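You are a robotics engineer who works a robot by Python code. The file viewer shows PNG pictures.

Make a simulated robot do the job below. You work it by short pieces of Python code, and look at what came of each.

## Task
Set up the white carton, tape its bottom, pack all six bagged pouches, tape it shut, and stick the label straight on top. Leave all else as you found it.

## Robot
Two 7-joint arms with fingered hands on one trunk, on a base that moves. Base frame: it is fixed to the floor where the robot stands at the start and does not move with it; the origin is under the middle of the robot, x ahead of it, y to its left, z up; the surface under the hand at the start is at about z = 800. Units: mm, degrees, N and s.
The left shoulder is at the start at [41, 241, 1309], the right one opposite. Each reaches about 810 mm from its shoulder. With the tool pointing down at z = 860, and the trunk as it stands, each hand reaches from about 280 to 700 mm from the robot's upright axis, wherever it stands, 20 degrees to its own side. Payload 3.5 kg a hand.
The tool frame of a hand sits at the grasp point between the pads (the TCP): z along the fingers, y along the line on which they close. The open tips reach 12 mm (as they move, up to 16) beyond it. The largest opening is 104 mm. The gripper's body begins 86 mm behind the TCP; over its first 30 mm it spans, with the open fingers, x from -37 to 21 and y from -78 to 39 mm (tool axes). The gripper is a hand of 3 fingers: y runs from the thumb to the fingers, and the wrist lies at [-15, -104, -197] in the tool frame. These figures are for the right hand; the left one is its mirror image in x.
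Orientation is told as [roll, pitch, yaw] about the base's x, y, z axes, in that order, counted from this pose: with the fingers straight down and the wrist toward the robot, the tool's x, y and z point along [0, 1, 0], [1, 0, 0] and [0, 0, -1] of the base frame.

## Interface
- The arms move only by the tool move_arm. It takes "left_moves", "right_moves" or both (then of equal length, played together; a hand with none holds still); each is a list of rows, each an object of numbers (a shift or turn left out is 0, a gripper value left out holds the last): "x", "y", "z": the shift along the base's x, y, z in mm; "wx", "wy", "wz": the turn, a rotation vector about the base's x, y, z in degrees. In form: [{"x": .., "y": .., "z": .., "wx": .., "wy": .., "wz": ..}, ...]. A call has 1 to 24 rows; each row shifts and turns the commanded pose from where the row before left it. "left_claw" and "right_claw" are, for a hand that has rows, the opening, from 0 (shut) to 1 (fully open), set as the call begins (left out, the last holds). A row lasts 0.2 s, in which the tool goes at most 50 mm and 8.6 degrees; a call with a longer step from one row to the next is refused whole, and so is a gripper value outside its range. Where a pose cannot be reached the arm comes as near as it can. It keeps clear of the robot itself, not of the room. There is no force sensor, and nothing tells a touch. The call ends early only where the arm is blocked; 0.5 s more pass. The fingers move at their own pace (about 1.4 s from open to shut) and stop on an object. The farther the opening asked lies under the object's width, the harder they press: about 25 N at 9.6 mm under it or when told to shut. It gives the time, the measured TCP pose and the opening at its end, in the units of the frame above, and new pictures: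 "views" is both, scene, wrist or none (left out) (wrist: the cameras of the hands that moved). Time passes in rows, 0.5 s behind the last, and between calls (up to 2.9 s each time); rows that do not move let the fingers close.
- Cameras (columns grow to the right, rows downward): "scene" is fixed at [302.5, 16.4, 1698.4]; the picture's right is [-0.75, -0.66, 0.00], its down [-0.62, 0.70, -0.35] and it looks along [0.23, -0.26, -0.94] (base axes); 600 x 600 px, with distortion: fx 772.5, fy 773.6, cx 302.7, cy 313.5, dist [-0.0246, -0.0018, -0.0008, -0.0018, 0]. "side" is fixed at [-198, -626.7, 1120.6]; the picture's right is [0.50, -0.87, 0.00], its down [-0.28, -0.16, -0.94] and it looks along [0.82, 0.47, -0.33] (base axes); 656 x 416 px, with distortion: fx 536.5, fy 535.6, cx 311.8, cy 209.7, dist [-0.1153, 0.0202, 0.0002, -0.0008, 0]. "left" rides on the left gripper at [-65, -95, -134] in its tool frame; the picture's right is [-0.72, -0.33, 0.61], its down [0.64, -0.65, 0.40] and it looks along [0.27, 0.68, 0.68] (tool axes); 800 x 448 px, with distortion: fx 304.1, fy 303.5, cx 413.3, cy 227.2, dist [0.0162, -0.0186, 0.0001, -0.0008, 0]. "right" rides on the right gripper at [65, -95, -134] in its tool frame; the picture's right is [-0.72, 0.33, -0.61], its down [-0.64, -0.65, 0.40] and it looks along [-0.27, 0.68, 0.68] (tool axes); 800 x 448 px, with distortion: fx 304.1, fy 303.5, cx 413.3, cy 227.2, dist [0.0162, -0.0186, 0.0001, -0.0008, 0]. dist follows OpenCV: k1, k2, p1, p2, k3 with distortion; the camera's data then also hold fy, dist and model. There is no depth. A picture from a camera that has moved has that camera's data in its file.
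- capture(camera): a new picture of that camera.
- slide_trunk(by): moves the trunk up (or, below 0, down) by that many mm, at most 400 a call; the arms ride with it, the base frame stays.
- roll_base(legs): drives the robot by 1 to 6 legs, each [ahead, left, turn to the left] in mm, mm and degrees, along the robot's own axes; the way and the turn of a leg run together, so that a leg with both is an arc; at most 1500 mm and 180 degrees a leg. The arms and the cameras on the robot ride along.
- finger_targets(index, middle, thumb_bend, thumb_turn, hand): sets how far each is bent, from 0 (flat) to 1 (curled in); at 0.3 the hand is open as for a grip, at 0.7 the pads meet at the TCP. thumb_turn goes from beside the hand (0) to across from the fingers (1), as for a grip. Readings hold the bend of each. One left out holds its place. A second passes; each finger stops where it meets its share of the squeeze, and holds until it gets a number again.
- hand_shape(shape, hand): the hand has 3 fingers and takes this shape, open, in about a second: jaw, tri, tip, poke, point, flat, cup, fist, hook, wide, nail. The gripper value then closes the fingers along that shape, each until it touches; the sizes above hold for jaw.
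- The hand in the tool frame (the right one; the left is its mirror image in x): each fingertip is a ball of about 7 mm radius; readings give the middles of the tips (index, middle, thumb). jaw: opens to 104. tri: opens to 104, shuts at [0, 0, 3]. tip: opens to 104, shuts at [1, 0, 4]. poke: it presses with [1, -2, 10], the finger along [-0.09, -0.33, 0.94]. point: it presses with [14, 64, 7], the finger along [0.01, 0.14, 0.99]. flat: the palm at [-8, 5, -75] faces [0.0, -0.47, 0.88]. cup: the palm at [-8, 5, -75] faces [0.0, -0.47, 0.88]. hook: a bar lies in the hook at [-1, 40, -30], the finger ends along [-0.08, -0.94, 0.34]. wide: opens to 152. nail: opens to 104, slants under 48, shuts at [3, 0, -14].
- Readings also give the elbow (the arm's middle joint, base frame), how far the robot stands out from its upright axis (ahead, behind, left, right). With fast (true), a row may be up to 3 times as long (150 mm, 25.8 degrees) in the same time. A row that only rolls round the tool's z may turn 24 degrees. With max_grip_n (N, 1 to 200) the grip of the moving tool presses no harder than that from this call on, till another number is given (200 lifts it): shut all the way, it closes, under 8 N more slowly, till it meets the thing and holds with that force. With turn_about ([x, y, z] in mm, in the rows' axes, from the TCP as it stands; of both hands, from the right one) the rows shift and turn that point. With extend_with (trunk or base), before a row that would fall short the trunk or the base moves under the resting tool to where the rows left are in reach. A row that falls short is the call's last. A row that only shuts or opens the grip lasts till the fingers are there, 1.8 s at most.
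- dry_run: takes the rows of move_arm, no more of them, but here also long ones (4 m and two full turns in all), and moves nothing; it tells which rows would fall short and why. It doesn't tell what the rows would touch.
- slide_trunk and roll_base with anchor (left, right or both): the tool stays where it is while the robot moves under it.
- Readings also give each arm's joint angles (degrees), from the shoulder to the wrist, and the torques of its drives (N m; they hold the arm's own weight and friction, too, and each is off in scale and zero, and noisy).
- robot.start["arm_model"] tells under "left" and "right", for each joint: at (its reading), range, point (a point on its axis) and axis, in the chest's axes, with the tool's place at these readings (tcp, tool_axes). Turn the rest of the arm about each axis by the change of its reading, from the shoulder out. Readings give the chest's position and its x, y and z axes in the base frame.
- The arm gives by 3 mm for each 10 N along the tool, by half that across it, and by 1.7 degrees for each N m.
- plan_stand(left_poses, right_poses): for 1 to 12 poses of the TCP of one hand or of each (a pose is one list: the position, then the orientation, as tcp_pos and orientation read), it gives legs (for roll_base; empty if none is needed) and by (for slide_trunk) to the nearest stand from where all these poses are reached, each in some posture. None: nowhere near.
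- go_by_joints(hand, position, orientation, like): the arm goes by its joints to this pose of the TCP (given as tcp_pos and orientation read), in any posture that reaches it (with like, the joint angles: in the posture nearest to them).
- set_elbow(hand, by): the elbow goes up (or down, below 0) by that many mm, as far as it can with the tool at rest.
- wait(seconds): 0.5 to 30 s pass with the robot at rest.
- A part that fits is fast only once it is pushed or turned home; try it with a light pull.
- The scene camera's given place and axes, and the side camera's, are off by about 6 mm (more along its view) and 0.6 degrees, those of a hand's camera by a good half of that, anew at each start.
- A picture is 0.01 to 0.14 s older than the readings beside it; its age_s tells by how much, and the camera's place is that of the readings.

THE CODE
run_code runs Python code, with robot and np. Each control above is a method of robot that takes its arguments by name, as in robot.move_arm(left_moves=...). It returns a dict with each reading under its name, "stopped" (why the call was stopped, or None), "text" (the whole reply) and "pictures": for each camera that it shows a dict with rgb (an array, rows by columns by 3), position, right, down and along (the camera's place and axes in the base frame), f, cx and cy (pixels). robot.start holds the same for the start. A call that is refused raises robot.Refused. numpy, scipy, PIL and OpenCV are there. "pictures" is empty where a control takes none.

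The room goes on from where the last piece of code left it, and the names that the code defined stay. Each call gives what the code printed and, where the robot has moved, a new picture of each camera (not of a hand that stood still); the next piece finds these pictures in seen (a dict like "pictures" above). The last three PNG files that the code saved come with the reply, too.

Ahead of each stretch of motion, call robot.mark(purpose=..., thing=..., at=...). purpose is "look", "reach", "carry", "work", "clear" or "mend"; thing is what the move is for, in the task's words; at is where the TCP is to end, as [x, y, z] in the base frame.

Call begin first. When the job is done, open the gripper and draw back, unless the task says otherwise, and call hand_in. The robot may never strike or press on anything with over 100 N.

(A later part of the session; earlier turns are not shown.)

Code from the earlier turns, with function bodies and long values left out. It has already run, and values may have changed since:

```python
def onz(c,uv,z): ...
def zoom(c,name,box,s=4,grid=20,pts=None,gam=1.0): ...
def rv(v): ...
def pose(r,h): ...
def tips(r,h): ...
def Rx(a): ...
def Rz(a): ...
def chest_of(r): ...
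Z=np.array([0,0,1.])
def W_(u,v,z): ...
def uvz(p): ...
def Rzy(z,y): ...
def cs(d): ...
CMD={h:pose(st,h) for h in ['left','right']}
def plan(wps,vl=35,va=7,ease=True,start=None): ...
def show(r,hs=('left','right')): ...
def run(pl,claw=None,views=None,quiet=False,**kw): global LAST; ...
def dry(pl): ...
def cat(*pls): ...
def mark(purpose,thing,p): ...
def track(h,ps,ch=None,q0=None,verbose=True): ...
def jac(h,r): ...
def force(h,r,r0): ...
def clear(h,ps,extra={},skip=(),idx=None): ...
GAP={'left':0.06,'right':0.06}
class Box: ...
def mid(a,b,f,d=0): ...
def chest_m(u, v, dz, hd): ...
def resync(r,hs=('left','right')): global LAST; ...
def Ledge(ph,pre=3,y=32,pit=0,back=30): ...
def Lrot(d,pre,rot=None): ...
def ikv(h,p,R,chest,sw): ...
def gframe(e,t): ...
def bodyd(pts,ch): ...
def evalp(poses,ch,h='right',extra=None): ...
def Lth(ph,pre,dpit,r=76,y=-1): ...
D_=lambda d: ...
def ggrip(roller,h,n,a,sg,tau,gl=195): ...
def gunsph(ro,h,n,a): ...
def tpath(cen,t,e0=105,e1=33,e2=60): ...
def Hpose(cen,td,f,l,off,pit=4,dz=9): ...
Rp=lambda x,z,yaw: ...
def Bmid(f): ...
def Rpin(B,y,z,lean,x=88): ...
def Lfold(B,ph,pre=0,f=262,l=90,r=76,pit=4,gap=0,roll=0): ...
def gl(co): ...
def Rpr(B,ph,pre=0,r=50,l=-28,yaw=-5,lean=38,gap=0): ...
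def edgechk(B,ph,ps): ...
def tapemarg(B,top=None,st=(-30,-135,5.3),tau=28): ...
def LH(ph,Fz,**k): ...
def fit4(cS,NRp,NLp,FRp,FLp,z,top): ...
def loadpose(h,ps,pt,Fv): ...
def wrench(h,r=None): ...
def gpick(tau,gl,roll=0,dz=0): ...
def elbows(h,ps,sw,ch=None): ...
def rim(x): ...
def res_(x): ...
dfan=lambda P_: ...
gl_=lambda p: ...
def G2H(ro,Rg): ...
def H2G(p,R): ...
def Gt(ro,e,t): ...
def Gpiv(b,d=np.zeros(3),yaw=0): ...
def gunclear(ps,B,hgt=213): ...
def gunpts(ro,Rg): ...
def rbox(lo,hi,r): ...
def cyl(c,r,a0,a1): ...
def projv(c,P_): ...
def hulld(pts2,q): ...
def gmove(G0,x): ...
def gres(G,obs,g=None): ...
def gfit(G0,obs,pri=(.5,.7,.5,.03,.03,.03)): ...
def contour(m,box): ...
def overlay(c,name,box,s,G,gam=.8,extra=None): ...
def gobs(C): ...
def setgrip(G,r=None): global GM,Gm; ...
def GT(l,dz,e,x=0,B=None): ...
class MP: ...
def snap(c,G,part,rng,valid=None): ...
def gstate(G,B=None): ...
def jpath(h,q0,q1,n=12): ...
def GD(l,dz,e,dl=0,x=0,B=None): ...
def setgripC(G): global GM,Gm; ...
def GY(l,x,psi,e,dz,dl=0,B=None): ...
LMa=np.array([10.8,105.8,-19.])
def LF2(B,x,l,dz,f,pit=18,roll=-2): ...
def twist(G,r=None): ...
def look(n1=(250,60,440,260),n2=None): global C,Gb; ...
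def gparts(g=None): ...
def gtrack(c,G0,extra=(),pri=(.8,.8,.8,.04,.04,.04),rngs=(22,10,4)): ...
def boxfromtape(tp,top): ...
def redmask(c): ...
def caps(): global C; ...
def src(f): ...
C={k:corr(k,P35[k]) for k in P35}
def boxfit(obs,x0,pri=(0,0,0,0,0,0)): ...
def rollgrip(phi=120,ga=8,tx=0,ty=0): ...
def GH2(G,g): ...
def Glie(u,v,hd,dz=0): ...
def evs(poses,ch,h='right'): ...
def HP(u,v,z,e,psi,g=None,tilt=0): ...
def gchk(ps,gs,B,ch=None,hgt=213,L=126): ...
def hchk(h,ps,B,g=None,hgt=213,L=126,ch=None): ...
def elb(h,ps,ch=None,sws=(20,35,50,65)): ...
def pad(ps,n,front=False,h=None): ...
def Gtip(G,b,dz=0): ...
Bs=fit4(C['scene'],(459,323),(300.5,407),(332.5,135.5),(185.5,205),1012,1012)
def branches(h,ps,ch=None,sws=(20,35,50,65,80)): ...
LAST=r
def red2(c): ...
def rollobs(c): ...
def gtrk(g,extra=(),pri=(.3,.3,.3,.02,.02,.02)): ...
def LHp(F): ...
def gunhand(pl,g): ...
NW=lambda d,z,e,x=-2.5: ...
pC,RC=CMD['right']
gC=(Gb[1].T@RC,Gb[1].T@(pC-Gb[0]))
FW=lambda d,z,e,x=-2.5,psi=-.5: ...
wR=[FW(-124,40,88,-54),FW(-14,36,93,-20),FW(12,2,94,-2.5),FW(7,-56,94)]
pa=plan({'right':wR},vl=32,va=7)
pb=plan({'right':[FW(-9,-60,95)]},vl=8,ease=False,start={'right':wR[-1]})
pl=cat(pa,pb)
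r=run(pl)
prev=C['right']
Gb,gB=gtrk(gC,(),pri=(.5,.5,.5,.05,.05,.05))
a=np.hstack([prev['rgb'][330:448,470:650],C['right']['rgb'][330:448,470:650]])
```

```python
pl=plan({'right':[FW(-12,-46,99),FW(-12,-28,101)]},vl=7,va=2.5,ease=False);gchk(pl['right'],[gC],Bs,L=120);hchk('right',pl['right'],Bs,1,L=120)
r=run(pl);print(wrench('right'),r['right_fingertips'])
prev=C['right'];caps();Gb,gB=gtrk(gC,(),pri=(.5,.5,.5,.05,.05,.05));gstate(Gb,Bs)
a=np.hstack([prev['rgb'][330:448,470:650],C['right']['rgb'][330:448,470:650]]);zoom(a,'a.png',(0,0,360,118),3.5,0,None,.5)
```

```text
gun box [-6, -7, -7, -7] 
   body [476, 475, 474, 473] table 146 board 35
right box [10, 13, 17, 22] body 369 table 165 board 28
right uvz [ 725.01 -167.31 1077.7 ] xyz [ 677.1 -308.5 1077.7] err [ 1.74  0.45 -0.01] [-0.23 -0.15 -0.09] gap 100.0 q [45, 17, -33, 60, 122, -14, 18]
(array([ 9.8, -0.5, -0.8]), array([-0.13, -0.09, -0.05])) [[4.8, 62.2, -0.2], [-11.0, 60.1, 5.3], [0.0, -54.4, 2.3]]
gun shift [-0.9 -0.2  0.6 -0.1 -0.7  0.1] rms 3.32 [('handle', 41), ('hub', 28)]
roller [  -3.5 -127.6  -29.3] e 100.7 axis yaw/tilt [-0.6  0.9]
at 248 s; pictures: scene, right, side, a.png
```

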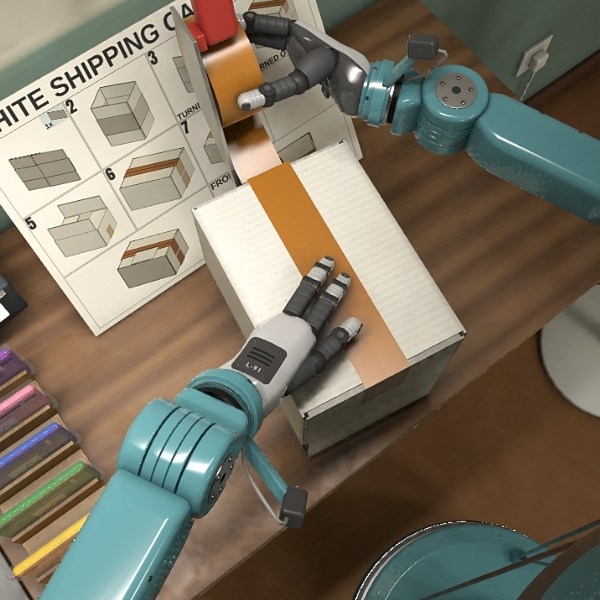

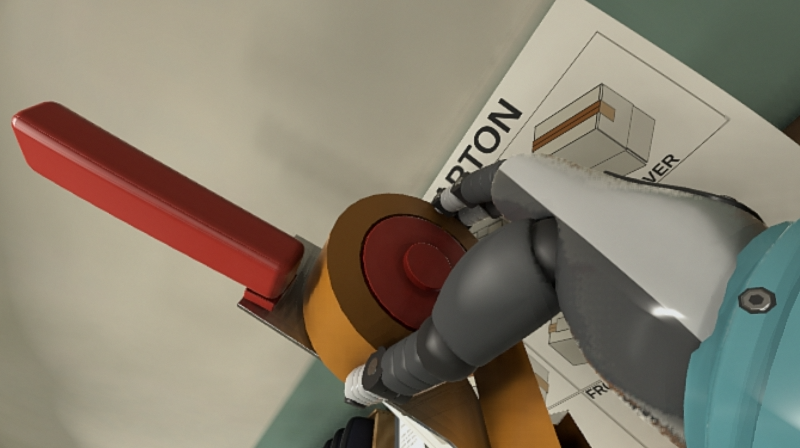

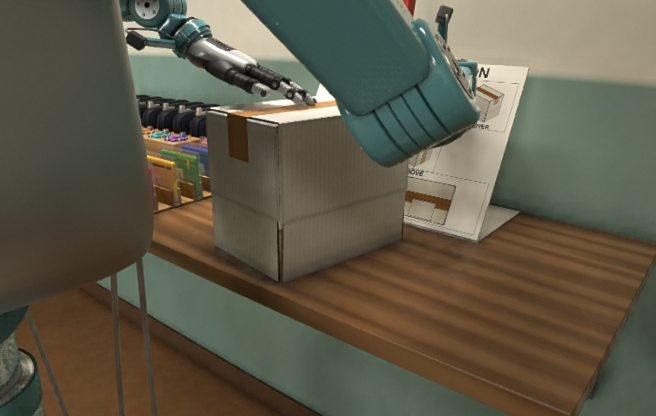

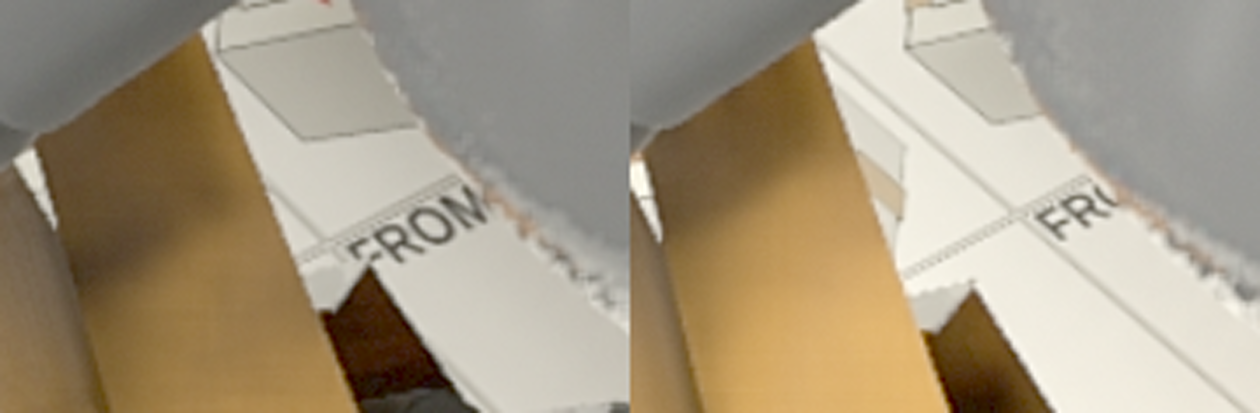

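```python
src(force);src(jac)
print(LAST['left_joint angles'],LAST['left_joint torques']);show(LAST,('left',));print(Bs.loc(tips(LAST,'left')),LAST['left_fingertips'],LAST['left_bend'])
zoom(C['side'],'a.png',(190,50,420,290),5,20,None,.7)
```

```text
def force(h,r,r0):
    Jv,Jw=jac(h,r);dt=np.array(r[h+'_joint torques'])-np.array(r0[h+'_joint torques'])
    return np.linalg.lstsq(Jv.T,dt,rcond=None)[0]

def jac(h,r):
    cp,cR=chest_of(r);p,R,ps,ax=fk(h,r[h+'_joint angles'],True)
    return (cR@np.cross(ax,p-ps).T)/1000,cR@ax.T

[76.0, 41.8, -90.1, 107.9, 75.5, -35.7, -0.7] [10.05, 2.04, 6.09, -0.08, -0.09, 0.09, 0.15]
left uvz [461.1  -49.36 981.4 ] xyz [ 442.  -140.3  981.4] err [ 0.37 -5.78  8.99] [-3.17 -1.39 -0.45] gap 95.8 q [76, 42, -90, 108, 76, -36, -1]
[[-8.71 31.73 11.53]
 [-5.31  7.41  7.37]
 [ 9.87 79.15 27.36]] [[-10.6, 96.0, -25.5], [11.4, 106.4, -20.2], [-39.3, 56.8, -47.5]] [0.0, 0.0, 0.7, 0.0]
at 248 s; pictures: a.png
```

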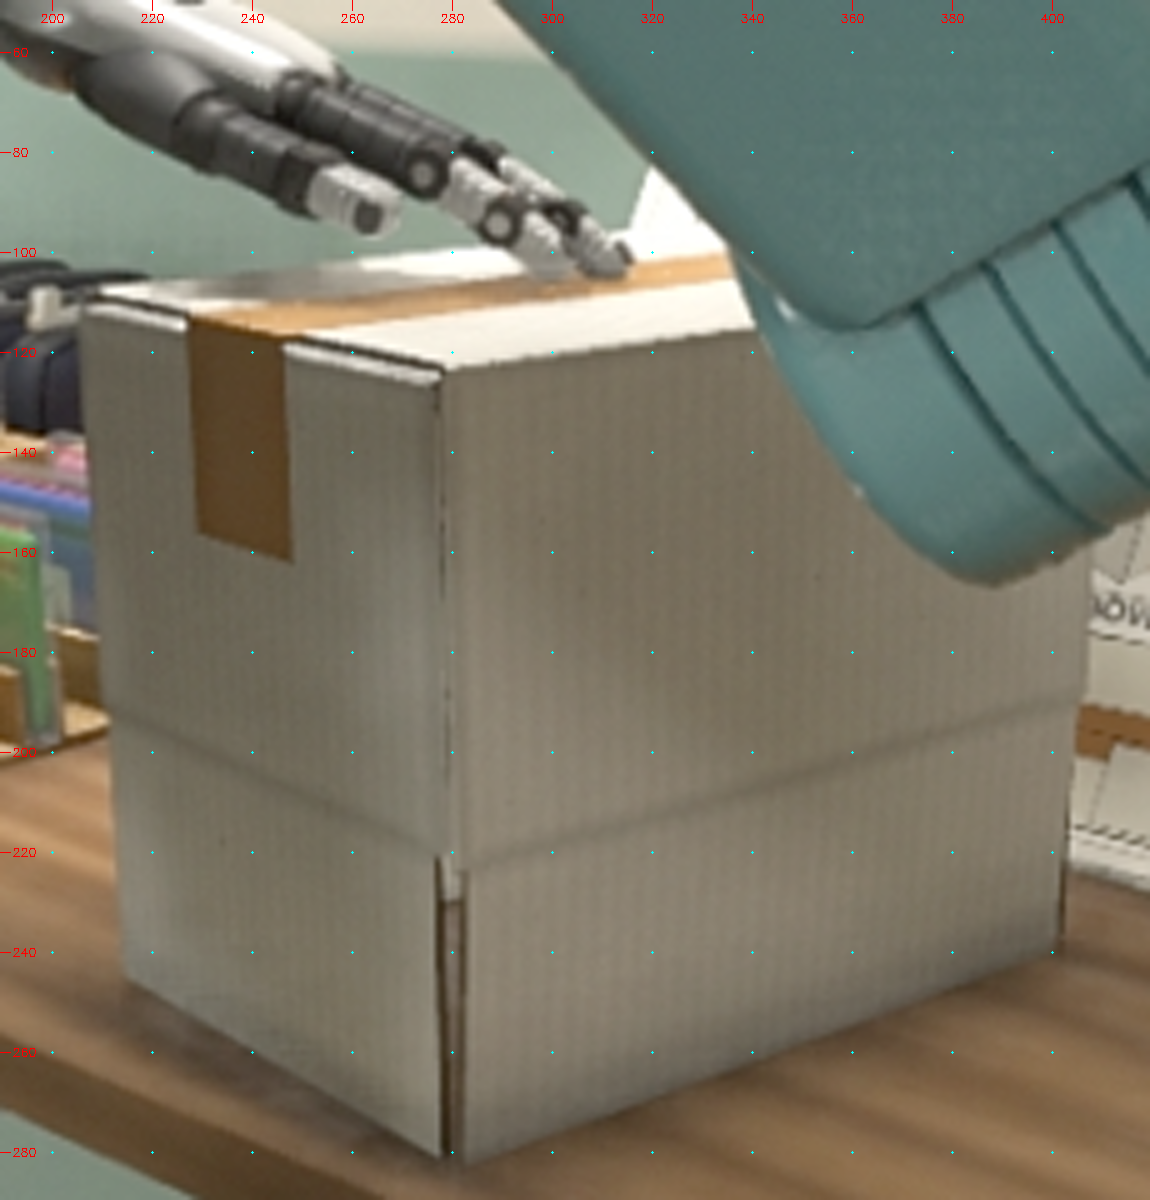

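```python
resync(LAST,('left',));Lm=CMD['left'];L1=loadpose('left',Lm,Lm[0]+Lm[1]@LMa,Z*20);L1=(L1[0]-Z*5,L1[1])
fw=[Bs.loc(onz(C['scene'],q,1014)).round(1) for q in ((247.5,180),(287,160.5))];print(fw)
lw=np.mean([q[1] for q in fw]);xw=np.mean([q[0] for q in fw])
FW=lambda d,z,e,x=xw,psi=-.5: GH2(Gt(Bs.P(x,lw-12-d,z),e,rv(Z*psi)@Bs.y),gC)
R_now=CMD['right']
pa=plan({'left':[L1],'right':[R_now]},vl=4,va=1.5,ease=False)
pb=plan({'right':[FW(-8,-34,104),FW(-9,-56,104)],'left':[L1,L1]},vl=7,va=2.5,ease=False,start={'right':R_now,'left':L1});pl=cat(pa,pb)
gchk(pl['right'],[gC],Bs,L=-lw);hchk('right',pl['right'],Bs,1,L=-lw)
r=run(pl);print(wrench('right'),wrench('left'),r['left_joint torques'])
prev=C['right'];caps();Gb,gB=gtrk(gC,(),pri=(.5,.5,.5,.05,.05,.05));gstate(Gb,Bs)
a=np.hstack([prev['rgb'][330:448,470:650],C['right']['rgb'][330:448,470:650]]);zoom(a,'a.png',(0,0,360,118),3.5,0,None,.5)
```

```text
[array([  17.8, -113.5,    2. ]), array([ -28.4, -114. ,    2. ])]
gun box [-1, -1, -1, -6, -9, -10, -10, -10] 
   body [473, 473, 473, 468, 465, 465, 466, 466] table 142 board 28
right box [22, 22, 22, 22, 20, 17, 14, 12] body 366 table 168 board 22
left uvz [462.39 -53.18 978.5 ] xyz [ 442.5 -144.3  978.5] err [ 0.45 -3.48  8.01] [-2.46 -1.33 -0.37] gap 95.8 q [76, 41, -90, 107, 76, -36, -1]
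right uvz [ 720.91 -171.72 1048.6 ] xyz [ 672.2 -312.  1048.6] err [ 1.97 -1.81  2.87] [-0.8  -1.63 -0.23] gap 99.2 q [42, 14, -28, 57, 122, -18, 12]
(array([ 13.4, -11.6,  19.2]), array([-0.47, -0.96, -0.14])) (array([  3.4, -27.2,  29.3]), array([-1.45, -0.78, -0.22])) [5.66, 3.31, 0.69, -2.12, -0.78, -3.36, 0.3]
gun shift [-2.6  0.5  0.8 -0.3 -3.2  2.9] rms 2.92 [('handle', 41), ('hub', 28)]
roller [ -12.9 -126.6  -62. ] e 99.4 axis yaw/tilt [-0.4  3.4]
at 250 s; pictures: scene, right, left, side, a.png
```

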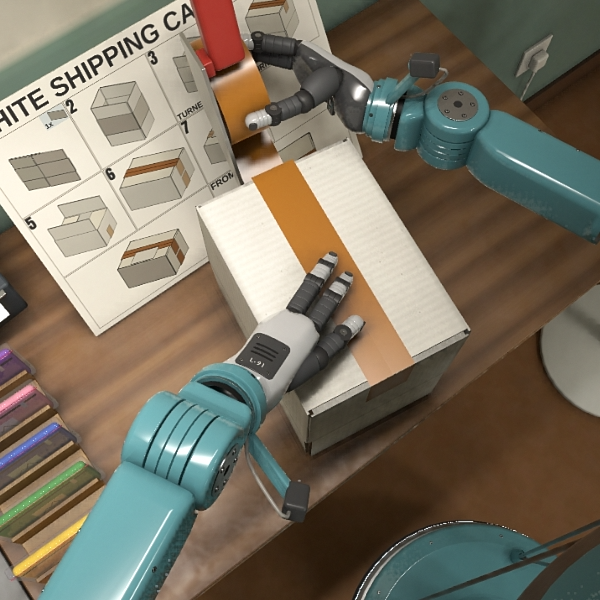

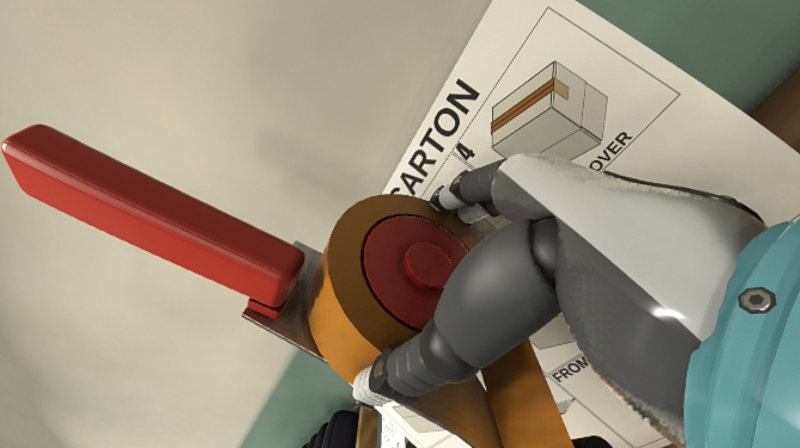

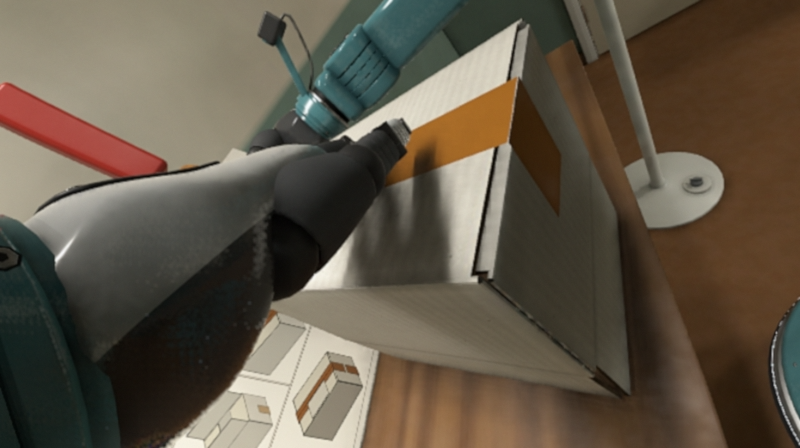

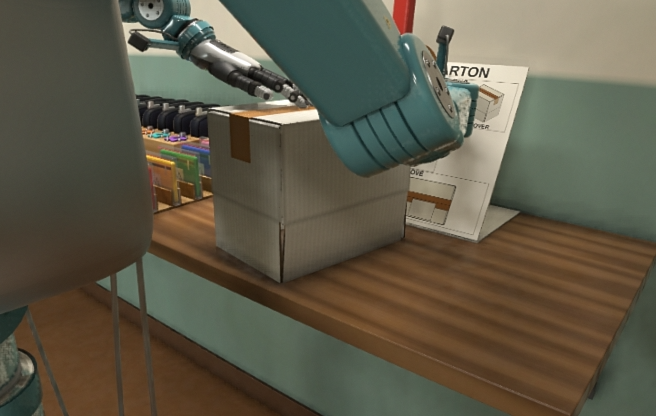

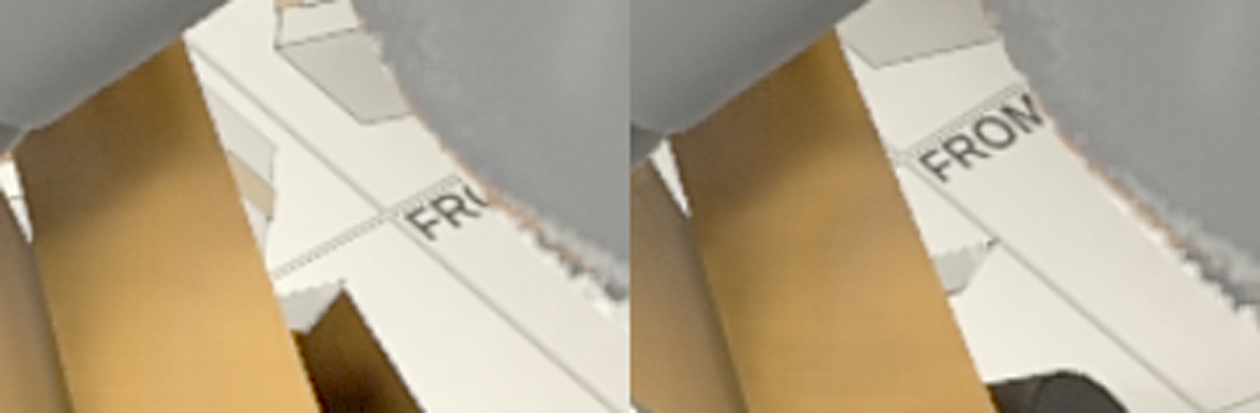

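```python
xw2=xw-4
pl=plan({'right':[FW(-9,-30,104,xw2),FW(-8,-3,104,xw2)]},vl=8,va=2.5,ease=False)
mark('work','tape end on the far wall of the carton',pl['right'][-1][0])
r=run(pl);print(wrench('right'),wrench('left'))
caps();Gb,gB=gtrk(gC,(),pri=(.5,.5,.5,.05,.05,.05));gstate(Gb,Bs)
overlay(C['scene'],'b.png',(170,0,350,220),5,Gb,.7)
```

```text
right uvz [ 720.9  -176.21 1100.6 ] xyz [ 671.3 -316.4 1100.6] err [ 1.42 -2.1   1.87] [-0.97 -1.77 -0.51] gap 99.3 q [49, 25, -44, 68, 120, -7, 33]
(array([ 10.8, -11.7,  13. ]), array([-0.57, -1.04, -0.3 ])) (array([  0.8, -32.7,  30.2]), array([-1.7 , -0.97, -0.2 ]))
gun shift [-1.   1.   2.2  0.1 -3.2  1.3] rms 3.19 [('handle', 41), ('hub', 28)]
roller [ -18.9 -125.8   -6.7] e 100.7 axis yaw/tilt [-0.3  3.5]
at 252 s; pictures: scene, right, left, side, b.png
```

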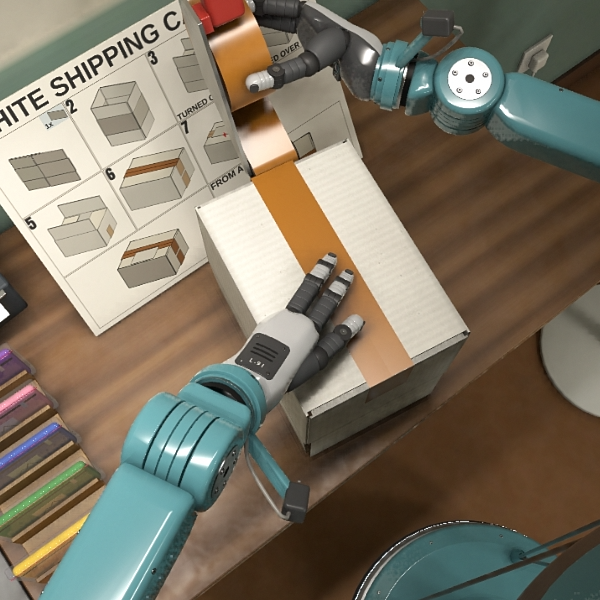

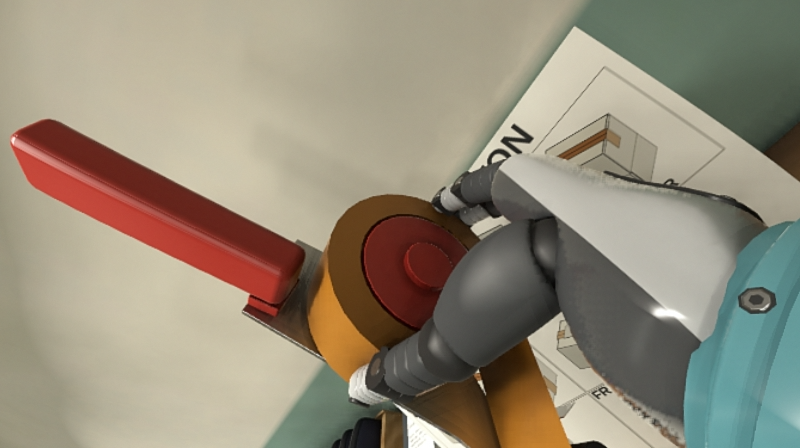

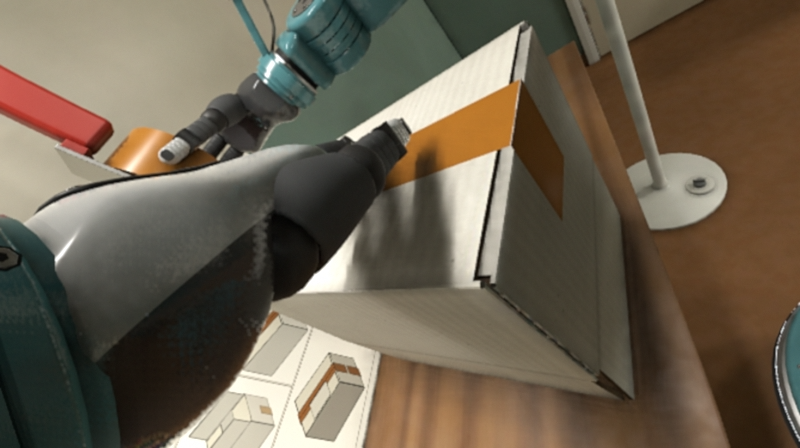

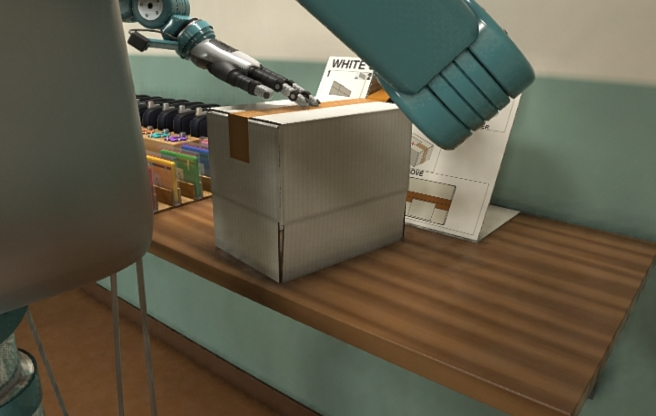

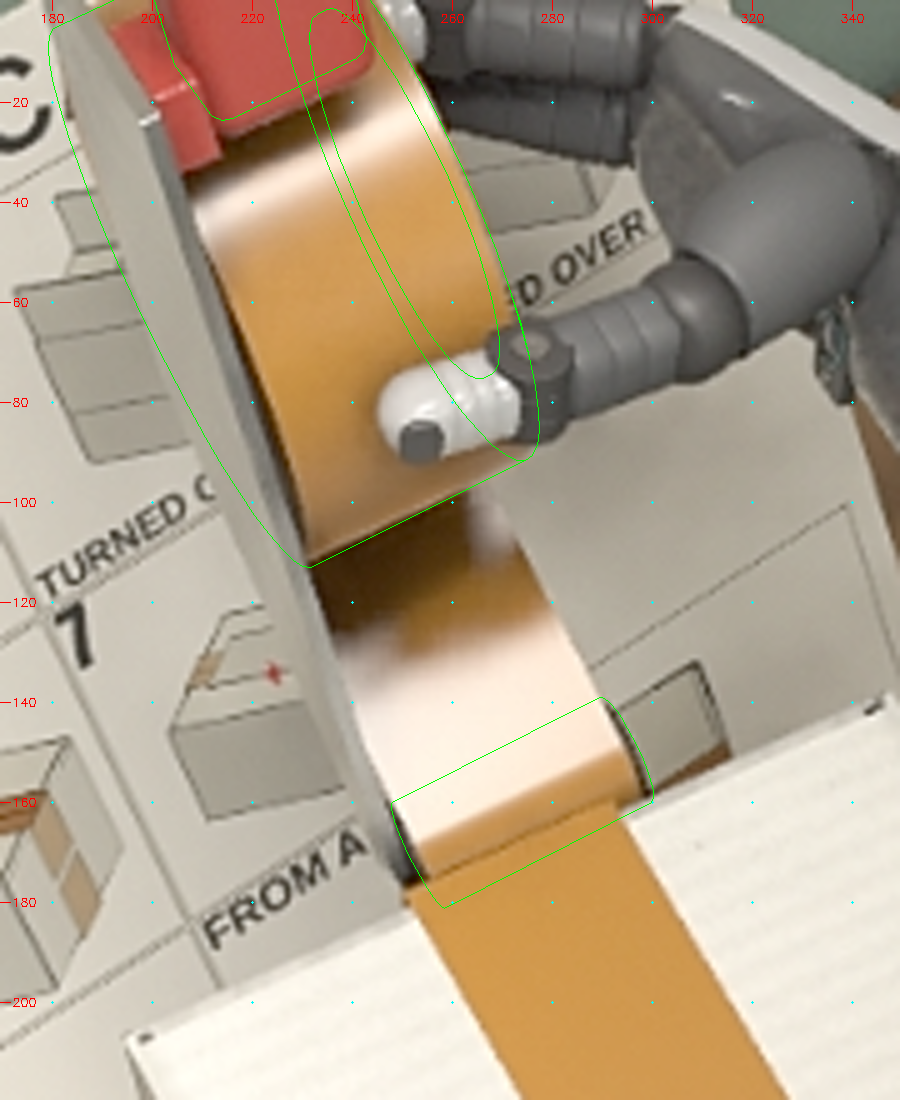

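```python
GL2=Glie(440,-420,8);tg=GH2(GL2,gC);ch=chest_of(LAST)
k=ikv('right',*tg,ch,np.array([20.,35]));print(k[0].round(),k[1].round())
w0=FW(10,28,98,-12);w1=FW(-20,50,92,-110)
k1=ikv('right',*w1,ch,np.array([35.,50,65]));print(k1[0].round(),k1[1].round())
ps,el=jpath('right',k1[0][0][1] if k1[0][0][1][4]>0 else k1[0][1][1],k[0][0][1] if k[0][0][1][5]>0 else k[0][1][1],4)
print([uvz(p).round() for p,R in ps])
wR=[w0,w1,(W_(630,-375,1110),ps[1][1]),(W_(570,-450,985),ps[2][1]),(tg[0]+Z*32,tg[1]),(tg[0]-Z*0,tg[1])]
pl=plan({'right':wR},vl=40,va=8);print(len(pl['right']))
gchk(pl['right'],[gC],Bs,L=126);hchk('right',pl['right'],Bs,1);track('right',pl['right']);print(evs(pl['right'],ch));elb('right',pl['right'][5::4]);d=dry(pl)
```

```text
[[[ 23.  13. -14.  82. -28. -94. 100.]
  [ 26.  22. -27.  82. -16. -97. 110.]]

 [[ 23.  13. -14.  82. 152.  94. -80.]
  [ 26.  22. -27.  82. 164.  97. -70.]]] [[21. 18.]
 [12. -0.]]
[[[  34.   30.  -16.   86.  101.  -22.   39.]
  [  38.   39.  -30.   86.  124.  -13.   25.]
  [  47.   46.  -47.   86. -169.   -8.  -31.]]

 [[  34.   30.  -16.   86.  -79.   22. -141.]
  [  38.   39.  -30.   86.  -56.   13. -155.]
  [  47.   46.  -47.   86.   11.    8.  149.]]] [[53. 40. -5.]
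 [31. 17. 23.]]
[array([ 674., -270., 1166.]), array([ 731., -357., 1117.]), array([ 702., -442.,  978.]), array([ 553., -459.,  838.])]
23
gun box [2, 23, 32, 37, 39, 44, 54, 68, 85, 105, 127, 141, 153, 165, 162, 158, 157, 161, 165, 169, 172, 174, 174] 
   body [472, 477, 464, 448, 443, 440, 440, 441, 441, 434, 424, 414, 405, 396, 388, 378, 369, 362, 356, 351, 349, 350, 351] table -1 board 61
right box [58, 79, 109, 143, 151, 147, 142, 135, 130, 129, 131, 136, 143, 143, 127, 123, 118, 113, 106, 97, 84, 72, 70] body 213 table 19 board 54
right [(50, 48, 6), (45, 47, 6), (45, 52, 7), (45, 53, 6), (55, 49, 9), (70, 40, 17), (75, 34, 11), (75, 31, 8), (75, 30, 9), (75, 25, 8), (75, 19, 7), (75, 15, 6), (75, 11, 6), (75, 8, 7), (70, 7, 6), (70, 0, 6), (55, 0, 17), (45, 0, 12), (40, 0, 7), (35, 1, 7), (30, 3, 7), (30, 3, 8), (30, 3, 3)] [ 25.  19. -23.  82. 160.  96. -73.]
(22, [52, 55, 50, 51, 50, 46, 41, 38, 36, 32, 29, 27, 26, 27, 28, 29, 31, 33, 31, 26, 22, 22, 25])
   [([215, -462, 1021], 194, 43), ([217, -508, 1044], 164, 46), ([224, -548, 1077], 133, 46), ([236, -577, 1118], 114, 31)]
   [([138, -456, 994], 208, 32), ([144, -509, 1018], 183, 28), ([159, -554, 1052], 163, 19), ([181, -588, 1094], 133, 24)]
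   [([101, -451, 989], 231, 26), ([114, -506, 1012], 205, 26), ([135, -552, 1044], 182, 24), ([164, -587, 1085], 145, 11)]
   [([149, -443, 993], 237, 32), ([165, -494, 1015], 203, 27), ([187, -537, 1048], 159, 23), ([214, -567, 1089], 126, 21)]
   [([217, -419, 1009], 239, 18), ([231, -459, 1028], 198, 14), ([249, -492, 1054], 165, 12), ([271, -516, 1087], 143, 13)]
every row is in reach
right fingertips at the last pose, as now bent (base frame): [[450.0, -622.0, 846.0], [434.0, -620.0, 839.0], [455.0, -506.0, 831.0]]
at 252 s; pictures: scene, side
```

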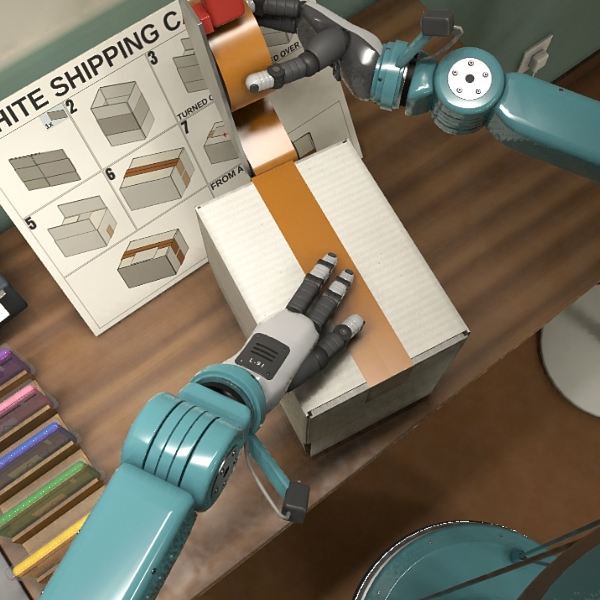

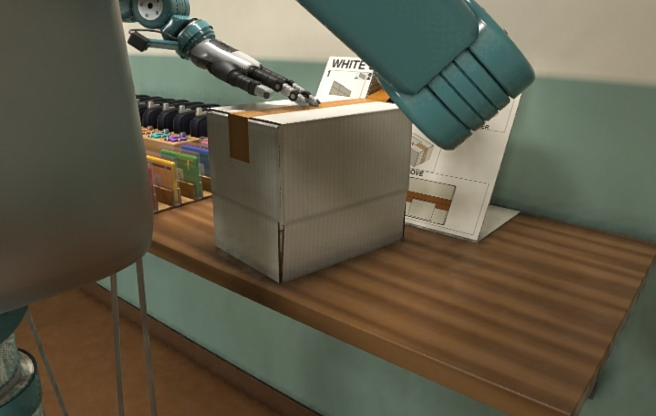

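```python
GL2=Glie(440,-424,13);tg=GH2(GL2,gC)
wR=[w0,w1,(W_(625,-380,1110),ps[1][1]),(W_(565,-452,985),rv(Z*4)@ps[2][1]),(tg[0]+Z*32,tg[1]),(tg[0]+Z*1,tg[1])]
pl=plan({'right':wR},vl=40,va=8);print(len(pl['right']));gchk(pl['right'],[gC],Bs,L=126)
mark('carry','tape gun back onto the table',tg[0])
r=run(pl);print(wrench('right'),r['right_fingertips'])
```

```text
22
gun box [3, 23, 33, 37, 40, 47, 60, 76, 94, 118, 140, 153, 166, 162, 152, 147, 147, 150, 152, 155, 157, 157] 
   body [472, 477, 463, 447, 442, 439, 438, 439, 438, 428, 416, 406, 396, 388, 379, 371, 364, 358, 354, 352, 352, 353] table 0 board 44
right uvz [ 557.04 -452.22  839.3 ] xyz [ 455.7 -554.2  839.3] err [1.64 0.64 0.12] [ 0.06 -0.05  0.02] gap 99.6 q [22, 14, -15, 84, 153, 91, -83]
(array([10.8,  4.3,  1.3]), array([ 0.03, -0.03,  0.01])) [[5.1, 61.5, 0.1], [-10.5, 59.3, 5.2], [0.7, -56.3, 2.1]]
at 257 s; pictures: scene, right, left, side
```

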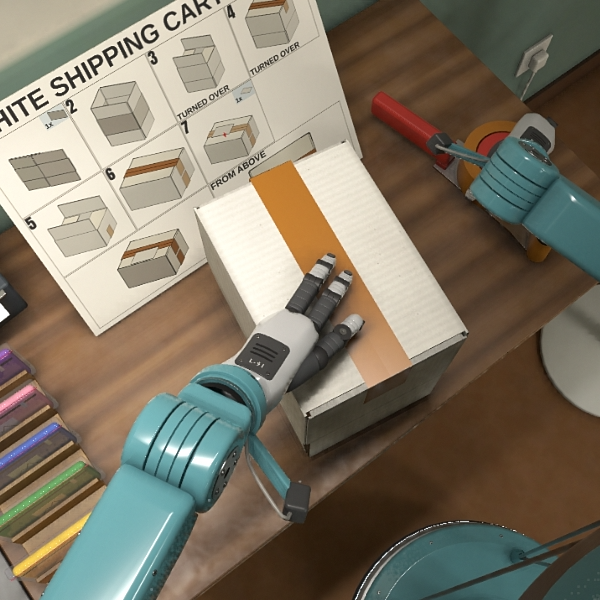

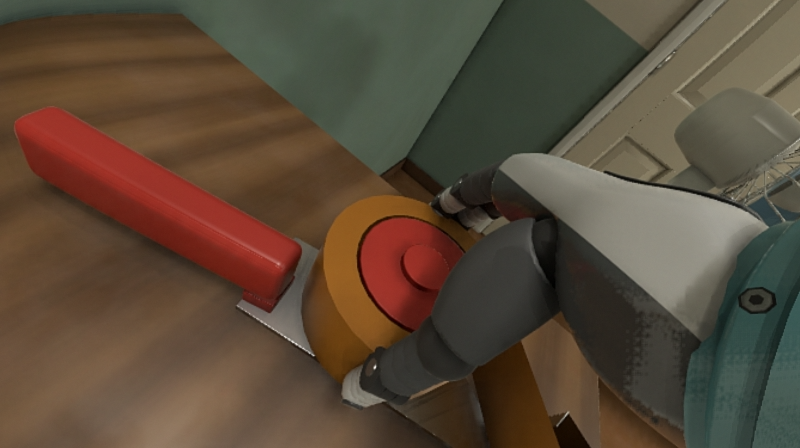

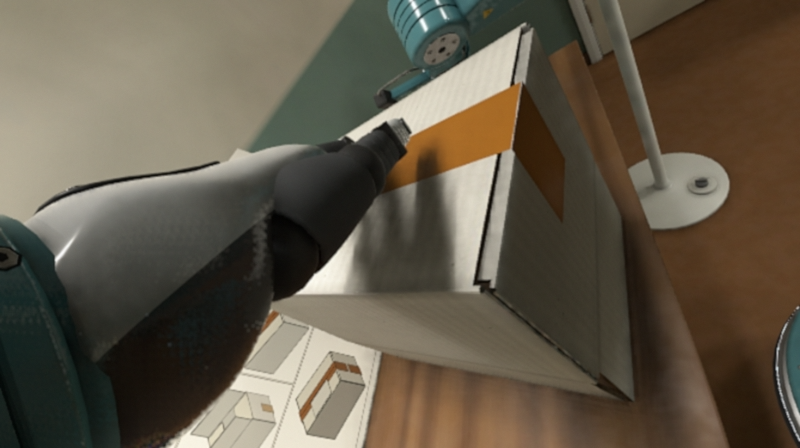

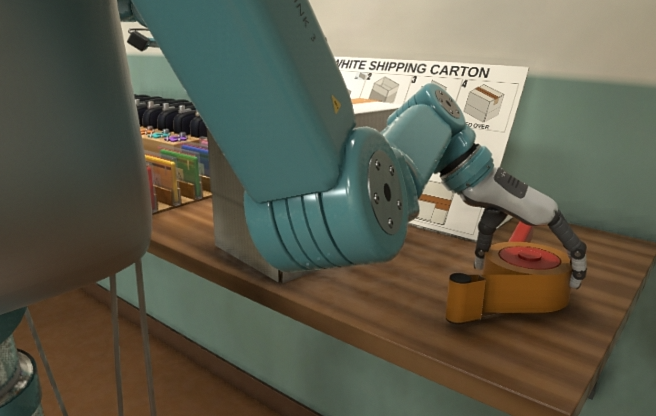

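```python
caps();tp=[onz(C['scene'],q,1014) for q in ((249.5,179),(290.5,160),(366.5,388),(410,366))]
B2=boxfromtape(tp,1012)
def SQ(h,A,bx,th,gap,tilt=0):
    inw=-bx if h=='left' else bx;aw=np.cross(bx,Z)   # away from the robot
    c,s=cs(th);R=Rzy(inw,-(c*aw+s*Z))@Rx(np.radians(tilt));return A-inw*(87+gap)-R@np.array([0,0,11.]),R
print(np.cross(B2.x,Z),-B2.y)
def Az(ph,step):
    c,s=cs(ph+90*step);return 801+max(l*s+d*c for l in (-123.5,123.5) for d in (135,-76))
print([round(Az(p,0)) for p in range(0,91,15)],[round(Az(p,1)) for p in range(0,91,15)])
A0=B2.P(0,0,-76)
for dz in (-30,-90,-150):
  ch=chest_m(*uvz(np.r_[LAST['robot x, y, heading'][:2],0])[:2],dz,-6.3)
  for th0 in (150,165,180):
    o=[]
    for h in ('left','right'):
        for step in (0,1):
            ps=[SQ(h,np.r_[A0[:2],Az(ph,step)+(8 if 0<ph<90 else 0)],B2.x,th0-ph,0) for ph in range(0,91,15)];o.append(evs(ps,ch,h))
    print(dz,th0,o)
```

```text
box [ 517.  -131.1 1014. ] 68.8 [[  23.6 -122.7    2. ]
 [ -23.6 -123.7    2. ]
 [  23.1  123.2    2. ]
 [ -23.1  123.2    2. ]]
[ 0.93 -0.36  0.  ] [ 0.93 -0.36 -0.  ]
[936, 963, 980, 984, 975, 955, 924] [924, 940, 946, 942, 929, 906, 877]
-30 150 [(-99, None), (-99, None), (34, [44, 35, 34, 37, 39, 35, 36]), (38, [46, 39, 39, 43, 44, 38, 43])]
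-30 165 [(-99, None), (-99, None), (33, [48, 37, 33, 33, 38, 41, 38]), (38, [49, 41, 38, 40, 45, 47, 45])]
-30 180 [(8, [18, 45, 51, 53, 55, 37, 8]), (-99, None), (32, [39, 41, 34, 32, 34, 41, 46]), (32, [32, 46, 40, 39, 42, 47, 50])]
-90 150 [(-3, [54, 58, 61, 57, 49, 28, -3]), (-99, None), (23, [30, 23, 23, 27, 30, 32, 29]), (27, [32, 27, 27, 31, 35, 35, 36])]
-90 165 [(18, [48, 55, 57, 60, 57, 48, 18]), (4, [47, 54, 56, 62, 58, 35, 4]), (21, [33, 24, 21, 23, 28, 32, 34]), (26, [35, 28, 26, 28, 33, 37, 37])]
-90 180 [(38, [39, 49, 56, 57, 61, 57, 38]), (23, [32, 48, 55, 56, 60, 51, 23]), (21, [39, 27, 22, 21, 24, 30, 36]), (26, [32, 31, 27, 26, 29, 36, 42])]
-150 150 [(22, [51, 48, 51, 57, 49, 41, 22]), (11, [52, 51, 54, 57, 51, 41, 11]), (14, [18, 14, 15, 19, 25, 27, 26]), (16, [19, 16, 18, 22, 28, 31, 28])]
-150 165 [(34, [51, 47, 47, 51, 57, 50, 42]), (33, [49, 50, 50, 54, 57, 51, 33]), (12, [20, 13, 12, 15, 20, 26, 31]), (15, [22, 16, 15, 18, 23, 30, 34])]
-150 180 [(38, [39, 48, 46, 47, 51, 57, 51]), (32, [32, 51, 49, 50, 55, 58, 52]), (12, [25, 15, 12, 12, 15, 21, 29]), (16, [27, 19, 16, 16, 19, 25, 33])]
at 257 s; pictures: none, as the robot has not moved
```

```python
ub,vb=uvz(np.r_[LAST['robot x, y, heading'][:2],0])[:2];chF=chest_m(ub,vb,-110,-6.3);print(ub,vb,chest_of(LAST)[0],chest_m(ub,vb,-30,-6.3)[0])
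AE=W_(486,-135,0)
def flipposes(A0,yaw0,A1,yaw1,step,th0,gap,phs=range(0,91,15),lift=9):
    o={'left':[],'right':[]}
    for ph in phs:
        f=min(1,max(0,(ph-5)/70));f=f*f*(3-2*f);A=A0*(1-f)+A1*f;A[2]=Az(ph,step)+lift*min(1,ph/15,(90-ph)/15);bx=Rz(np.radians(yaw0*(1-f)+yaw1*f))[:,0]
        for h in o: o[h].append(SQ(h,A,bx,th0-ph,gap))
    return o
GAP.update(left=.6,right=.6)
for th0 in (160,170):
  for step in (0,1):
    o=flipposes(A0 if step==0 else AE,B2.yaw if step==0 else 78.5,AE,78.5,step,th0,-5)
    for h in o: print(th0,step,evs(o[h],chF,h));clear(h,o[h],skip=('gun',),extra={'gun':((420,-515,800),(615,-395,860))} )
elb('right',o['right'][::2],chF,sws=(20,35,50,65,80));branches('right',o['right'][::3],chF);branches('left',o['left'][::3],chF)
```

```text
18.4707648866338 -134.9262051808421 [  21.3 -134.7 1279.6] [  18.88 -138.96 1280.3 ]
160 0 (42, [51, 52, 47, 44, 44, 50, 53])
left clear {'rack': (6, 0, 16)}
160 0 (20, [27, 20, 20, 24, 27, 29, 26])
right clear {}
160 1 (36, [42, 36, 36, 39, 46, 55, 54])
left clear {'table': (12, 6, 5), 'rack': (1, 0, 16)}
160 1 (27, [33, 27, 27, 29, 32, 31, 32])
right clear {'table': (12, 6, 5)}
170 0 (40, [49, 53, 46, 41, 40, 45, 57])
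left clear {'table': (59, 6, 5), 'rack': (-12, 0, 16)}
170 0 (19, [30, 21, 19, 21, 27, 30, 28])
right clear {'table': (59, 6, 5)}
170 1 (35, [43, 37, 35, 37, 42, 50, 57])
left clear {'table': (11, 6, 5), 'rack': (-13, 0, 16)}
170 1 (26, [36, 28, 26, 28, 32, 35, 31])
right clear {'table': (11, 6, 5)}
   [([103, -453, 907], 214, 36), ([112, -505, 927], 188, 36), ([131, -550, 956], 162, 36), ([159, -584, 992], 140, 20), ([193, -606, 1031], 103, 36)]
   [([137, -464, 912], 197, 26), ([143, -519, 937], 170, 26), ([157, -566, 974], 146, 26), ([179, -601, 1018], 116, 26), ([207, -623, 1067], 86, 26)]
   [([182, -466, 921], 187, 27), ([186, -519, 947], 161, 32), ([197, -563, 983], 130, 32), ([214, -596, 1028], 96, 32), ([236, -615, 1078], 74, 32)]
   [([216, -456, 929], 193, 16), ([222, -500, 950], 165, 27), ([233, -538, 980], 127, 38), ([250, -566, 1018], 95, 49), ([271, -583, 1059], 76, 51)]
   [[36, 36, 36, 21, 11], [19, 18, 11, -3, 36]] [[3, 39, -18, 108, 112, -24, 19], [3, 39, -18, 108, -68, 24, -161]] 388
   [[28, 28, 28, 28, 28], [28, 28, 28, 28, 28]] [[14, 44, -16, 116, 80, -53, 99], [14, 44, -16, 116, -100, 53, -81]] 355
   [[16, 27, 38, 49, 47], [16, 27, 38, 49, 51]] [[28, 39, -27, 93, 95, -77, 119], [28, 39, -27, 93, -85, 77, -61]] 442
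   [[38, 44, 44, 22, 4], [19, 18, 12, -6, 44]] [[21, 35, -36, 100, 113, -24, 20], [21, 35, -36, 100, -67, 24, -160]] 419
   [[37, 37, 37, 37, 37], [37, 37, 37, 37, 37]] [[32, 37, -35, 107, 81, -54, 98], [32, 37, -35, 107, -99, 54, -82]] 392
   [[17, 27, 37, 47, 44], [17, 27, 37, 47, 56]] [[43, 29, -42, 81, 95, -78, 116], [43, 29, -42, 81, -85, 78, -64]] 479
at 257 s; pictures: none, as the robot has not moved
```

```python
AE=W_(486,-142,0);TH0=150
pR,RR=CMD['right'];pL,RL=pose(LAST,'left')
mark('clear','tape gun and carton',pR+Z*60)
pa={'right':[CMD['right']]*3,'left':[mid(CMD['left'],(pL,RL),.7),(pL+Z*6,RL),(pL+Z*25+B2.x*8,RL)]}
pb=plan({'right':[(pR+Z*25,RR),(pR+Z*70,RR)],'left':[(pL+Z*55+B2.x*25,RL),(pL+Z*70+B2.x*55,RL)]},vl=32,ease=False,start={'right':CMD['right'],'left':pa['left'][-1]})
r=run(cat(pa,pb),claw={'right':1})
r=robot.hand_shape(shape='jaw',hand='left');LAST=r;show(r);print(B2.loc(tips(r,'left')))
```

```text
right uvz [ 556.45 -451.83  909.3 ] xyz [ 455.2 -553.7  909.3] err [1.14 1.14 0.12] [-0.04  0.05  0.  ] gap 151.2 q [24, 12, -10, 96, 151, 101, -94]
left uvz [ 471.65    4.62 1048.2 ] xyz [ 463.1  -89.5 1048.2] err [-0.48  3.22 -2.1 ] [0.52 0.36 0.17] gap 95.9 q [82, 49, -84, 109, 91, -44, -11]
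left uvz [ 471.57    4.51 1048.2 ] xyz [ 463.   -89.6 1048.2] err [-0.58  3.12 -2.1 ] [0.52 0.36 0.17] gap 99.2 q [82, 49, -84, 109, 91, -44, -11]
right uvz [ 556.55 -451.81  909.3 ] xyz [ 455.3 -553.7  909.3] err [1.24 1.14 0.12] [ 0.06 -0.15 -0.07] gap 151.2 q [24, 12, -10, 96, 151, 100, -94]
[[ 78.43  38.14  41.75]
 [ 82.81  20.33  41.39]
 [159.61 107.05  24.34]]
at 260 s; pictures: scene, right, left, side
```

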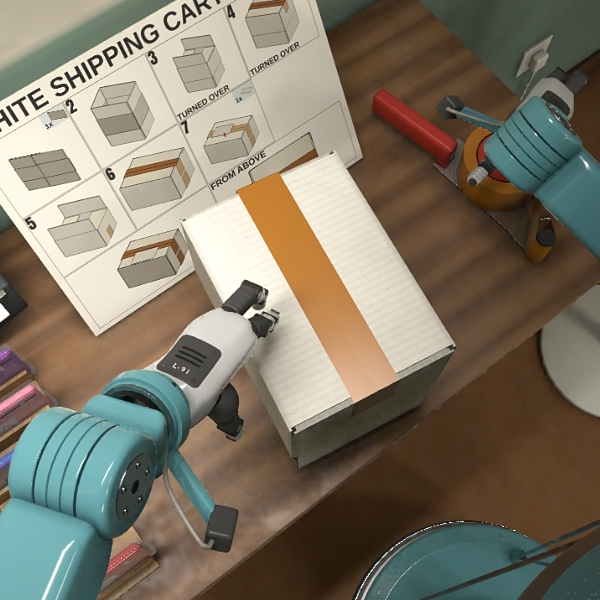

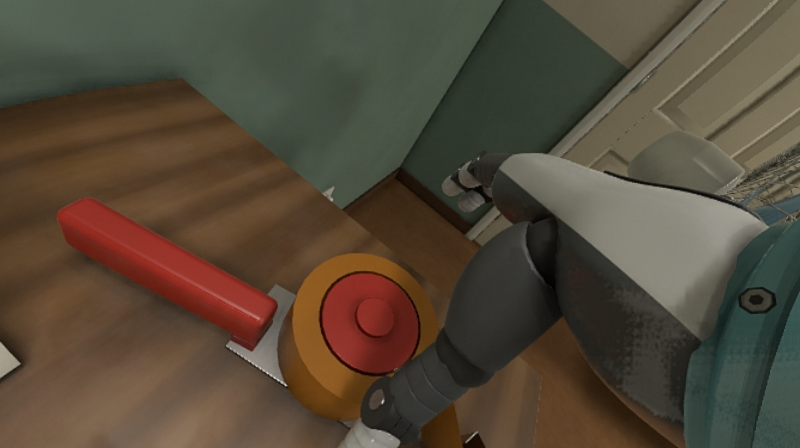

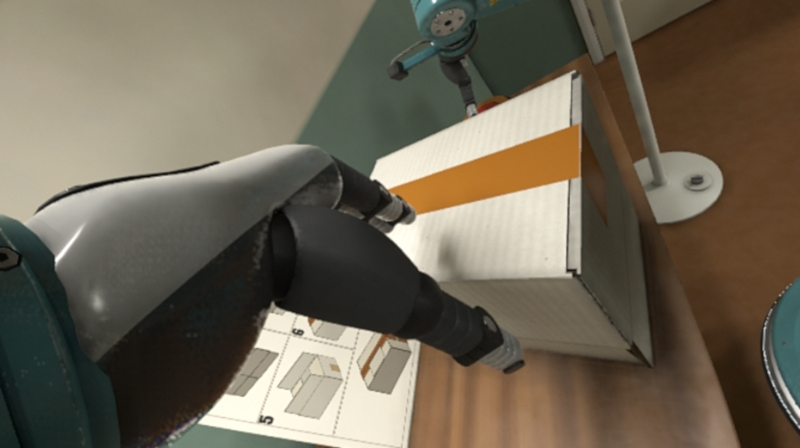

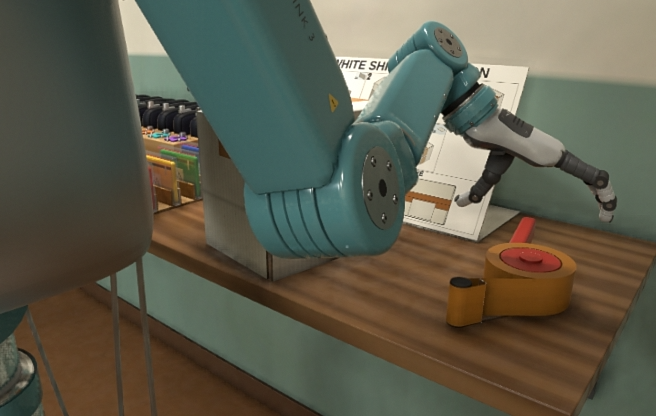

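```python
resync(LAST,('left',));caps();P40=dict(C);zoom(C['scene'],'a.png',(170,130,470,450),3.5,20,None,.9)
tp=[onz(C['scene'],q,1014) for q in ((235.5,191.5),(278.5,172.5),(354,402),(398.5,380))]
B2=boxfromtape(tp,1012);A0=B2.P(0,0,-76)
print([B2.loc(onz(C['scene'],q,1011)).round(1) for q in ((181,221),(334,150),(456,346),(290.5,428))])
up=lambda ps,dz:(ps[0]+Z*dz,ps[1])
PL,PR=[up(SQ(h,A0,B2.x,TH0,24),80) for h in ('left','right')]
ch=chest_of(LAST);k=ikv('right',*PR,ch,np.array([35.,50]));print(k[0].round(),k[1].round())
ps,el=jpath('right',np.array(LAST['right_joint angles']),k[0][0][0],4);print([uvz(p).round() for p,R in ps])
wR=[(W_(570,-440,950),ps[1][1]),(W_(545,-345,1000),ps[2][1]),PR];wL=[mid(CMD['left'],PL,.33,Z*10+B2.x*12),mid(CMD['left'],PL,.67,Z*10+B2.x*14),PL]
pl=plan({'right':wR,'left':wL},vl=40,va=8);print(len(pl['right']));hchk('right',pl['right'],B2,.8);hchk('left',pl['left'],B2,.8);track('right',pl['right']);track('left',pl['left']);d=dry(pl)
```

```text
box [ 513.1 -112.8 1014. ] 69.2 [[  24.3 -123.1    2. ]
 [ -24.3 -122.8    2. ]
 [  23.3  122.5    2. ]
 [ -23.3  123.4    2. ]]
[array([  86.6, -119.6,   -1. ]), array([ -88.5, -121.9,   -1. ]), array([-89. , 119.3,  -1. ]), array([ 85.5, 116.5,  -1. ])]
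[[[  -1.   29.   -6.  116.   67.  -40.   76.]
  [   1.   41.  -17.  116.   66.  -28.   85.]]

 [[  -1.   29.   -6.  116. -113.   40. -104.]
  [   1.   41.  -17.  116. -114.   28.  -95.]]] [[28. 28.]
 [28. 28.]]
[array([ 557., -452.,  910.]), array([ 646., -462., 1082.]), array([ 593., -315., 1147.]), array([ 494., -233., 1016.])]
24
right box [104, 104, 104, 104, 104, 106, 108, 109, 110, 121, 140, 150, 139, 126, 114, 102, 92, 81, 71, 61, 51, 43, 30, 21] body 200 table 57 board 163
left box [31, 31, 30, 30, 29, 29, 28, 28, 28, 28, 28, 27, 27, 27, 27, 28, 28, 27, 26, 25, 25, 24, 22, 21] body 218 table 165 board 161
right [(15, 14, 3), (15, 16, 6), (15, 18, 6), (15, 22, 7), (15, 26, 8), (15, 33, 9), (15, 34, 11), (15, 34, 13), (15, 33, 15), (20, 36, 11), (25, 40, 8), (30, 43, 10), (40, 47, 11), (45, 48, 12), (55, 50, 11), (60, 53, 12), (65, 51, 4), (65, 45, 9), (65, 39, 9), (65, 35, 11), (75, 32, 20), (80, 29, 18), (85, 21, 17), (90, 23, 12)] [ 39.  65. -71. 116. 141.  10.  32.]
left [(85, 35, 1), (85, 37, 3), (85, 39, 3), (85, 41, 3), (85, 43, 3), (85, 45, 3), (85, 46, 2), (85, 48, 2), (85, 47, 2), (85, 44, 2), (85, 40, 3), (85, 37, 3), (85, 34, 2), (85, 32, 2), (85, 29, 2), (85, 26, 2), (85, 24, 2), (85, 22, 2), (85, 20, 2), (85, 18, 2), (85, 16, 2), (85, 14, 2), (85, 12, 2), (85, 11, 1)] [ 59.  45. -78.  78. 153. -35.  19.]
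every row is in reach
left fingertips at the last pose, as now bent (base frame): [[571.0, -123.0, 994.0], [569.0, -122.0, 976.0], [485.0, -90.0, 1052.0]]
right fingertips at the last pose, as now bent (base frame): [[502.0, -366.0, 980.0], [495.0, -362.0, 965.0], [364.0, -316.0, 1058.0]]
at 260 s; pictures: scene, side, a.png
```

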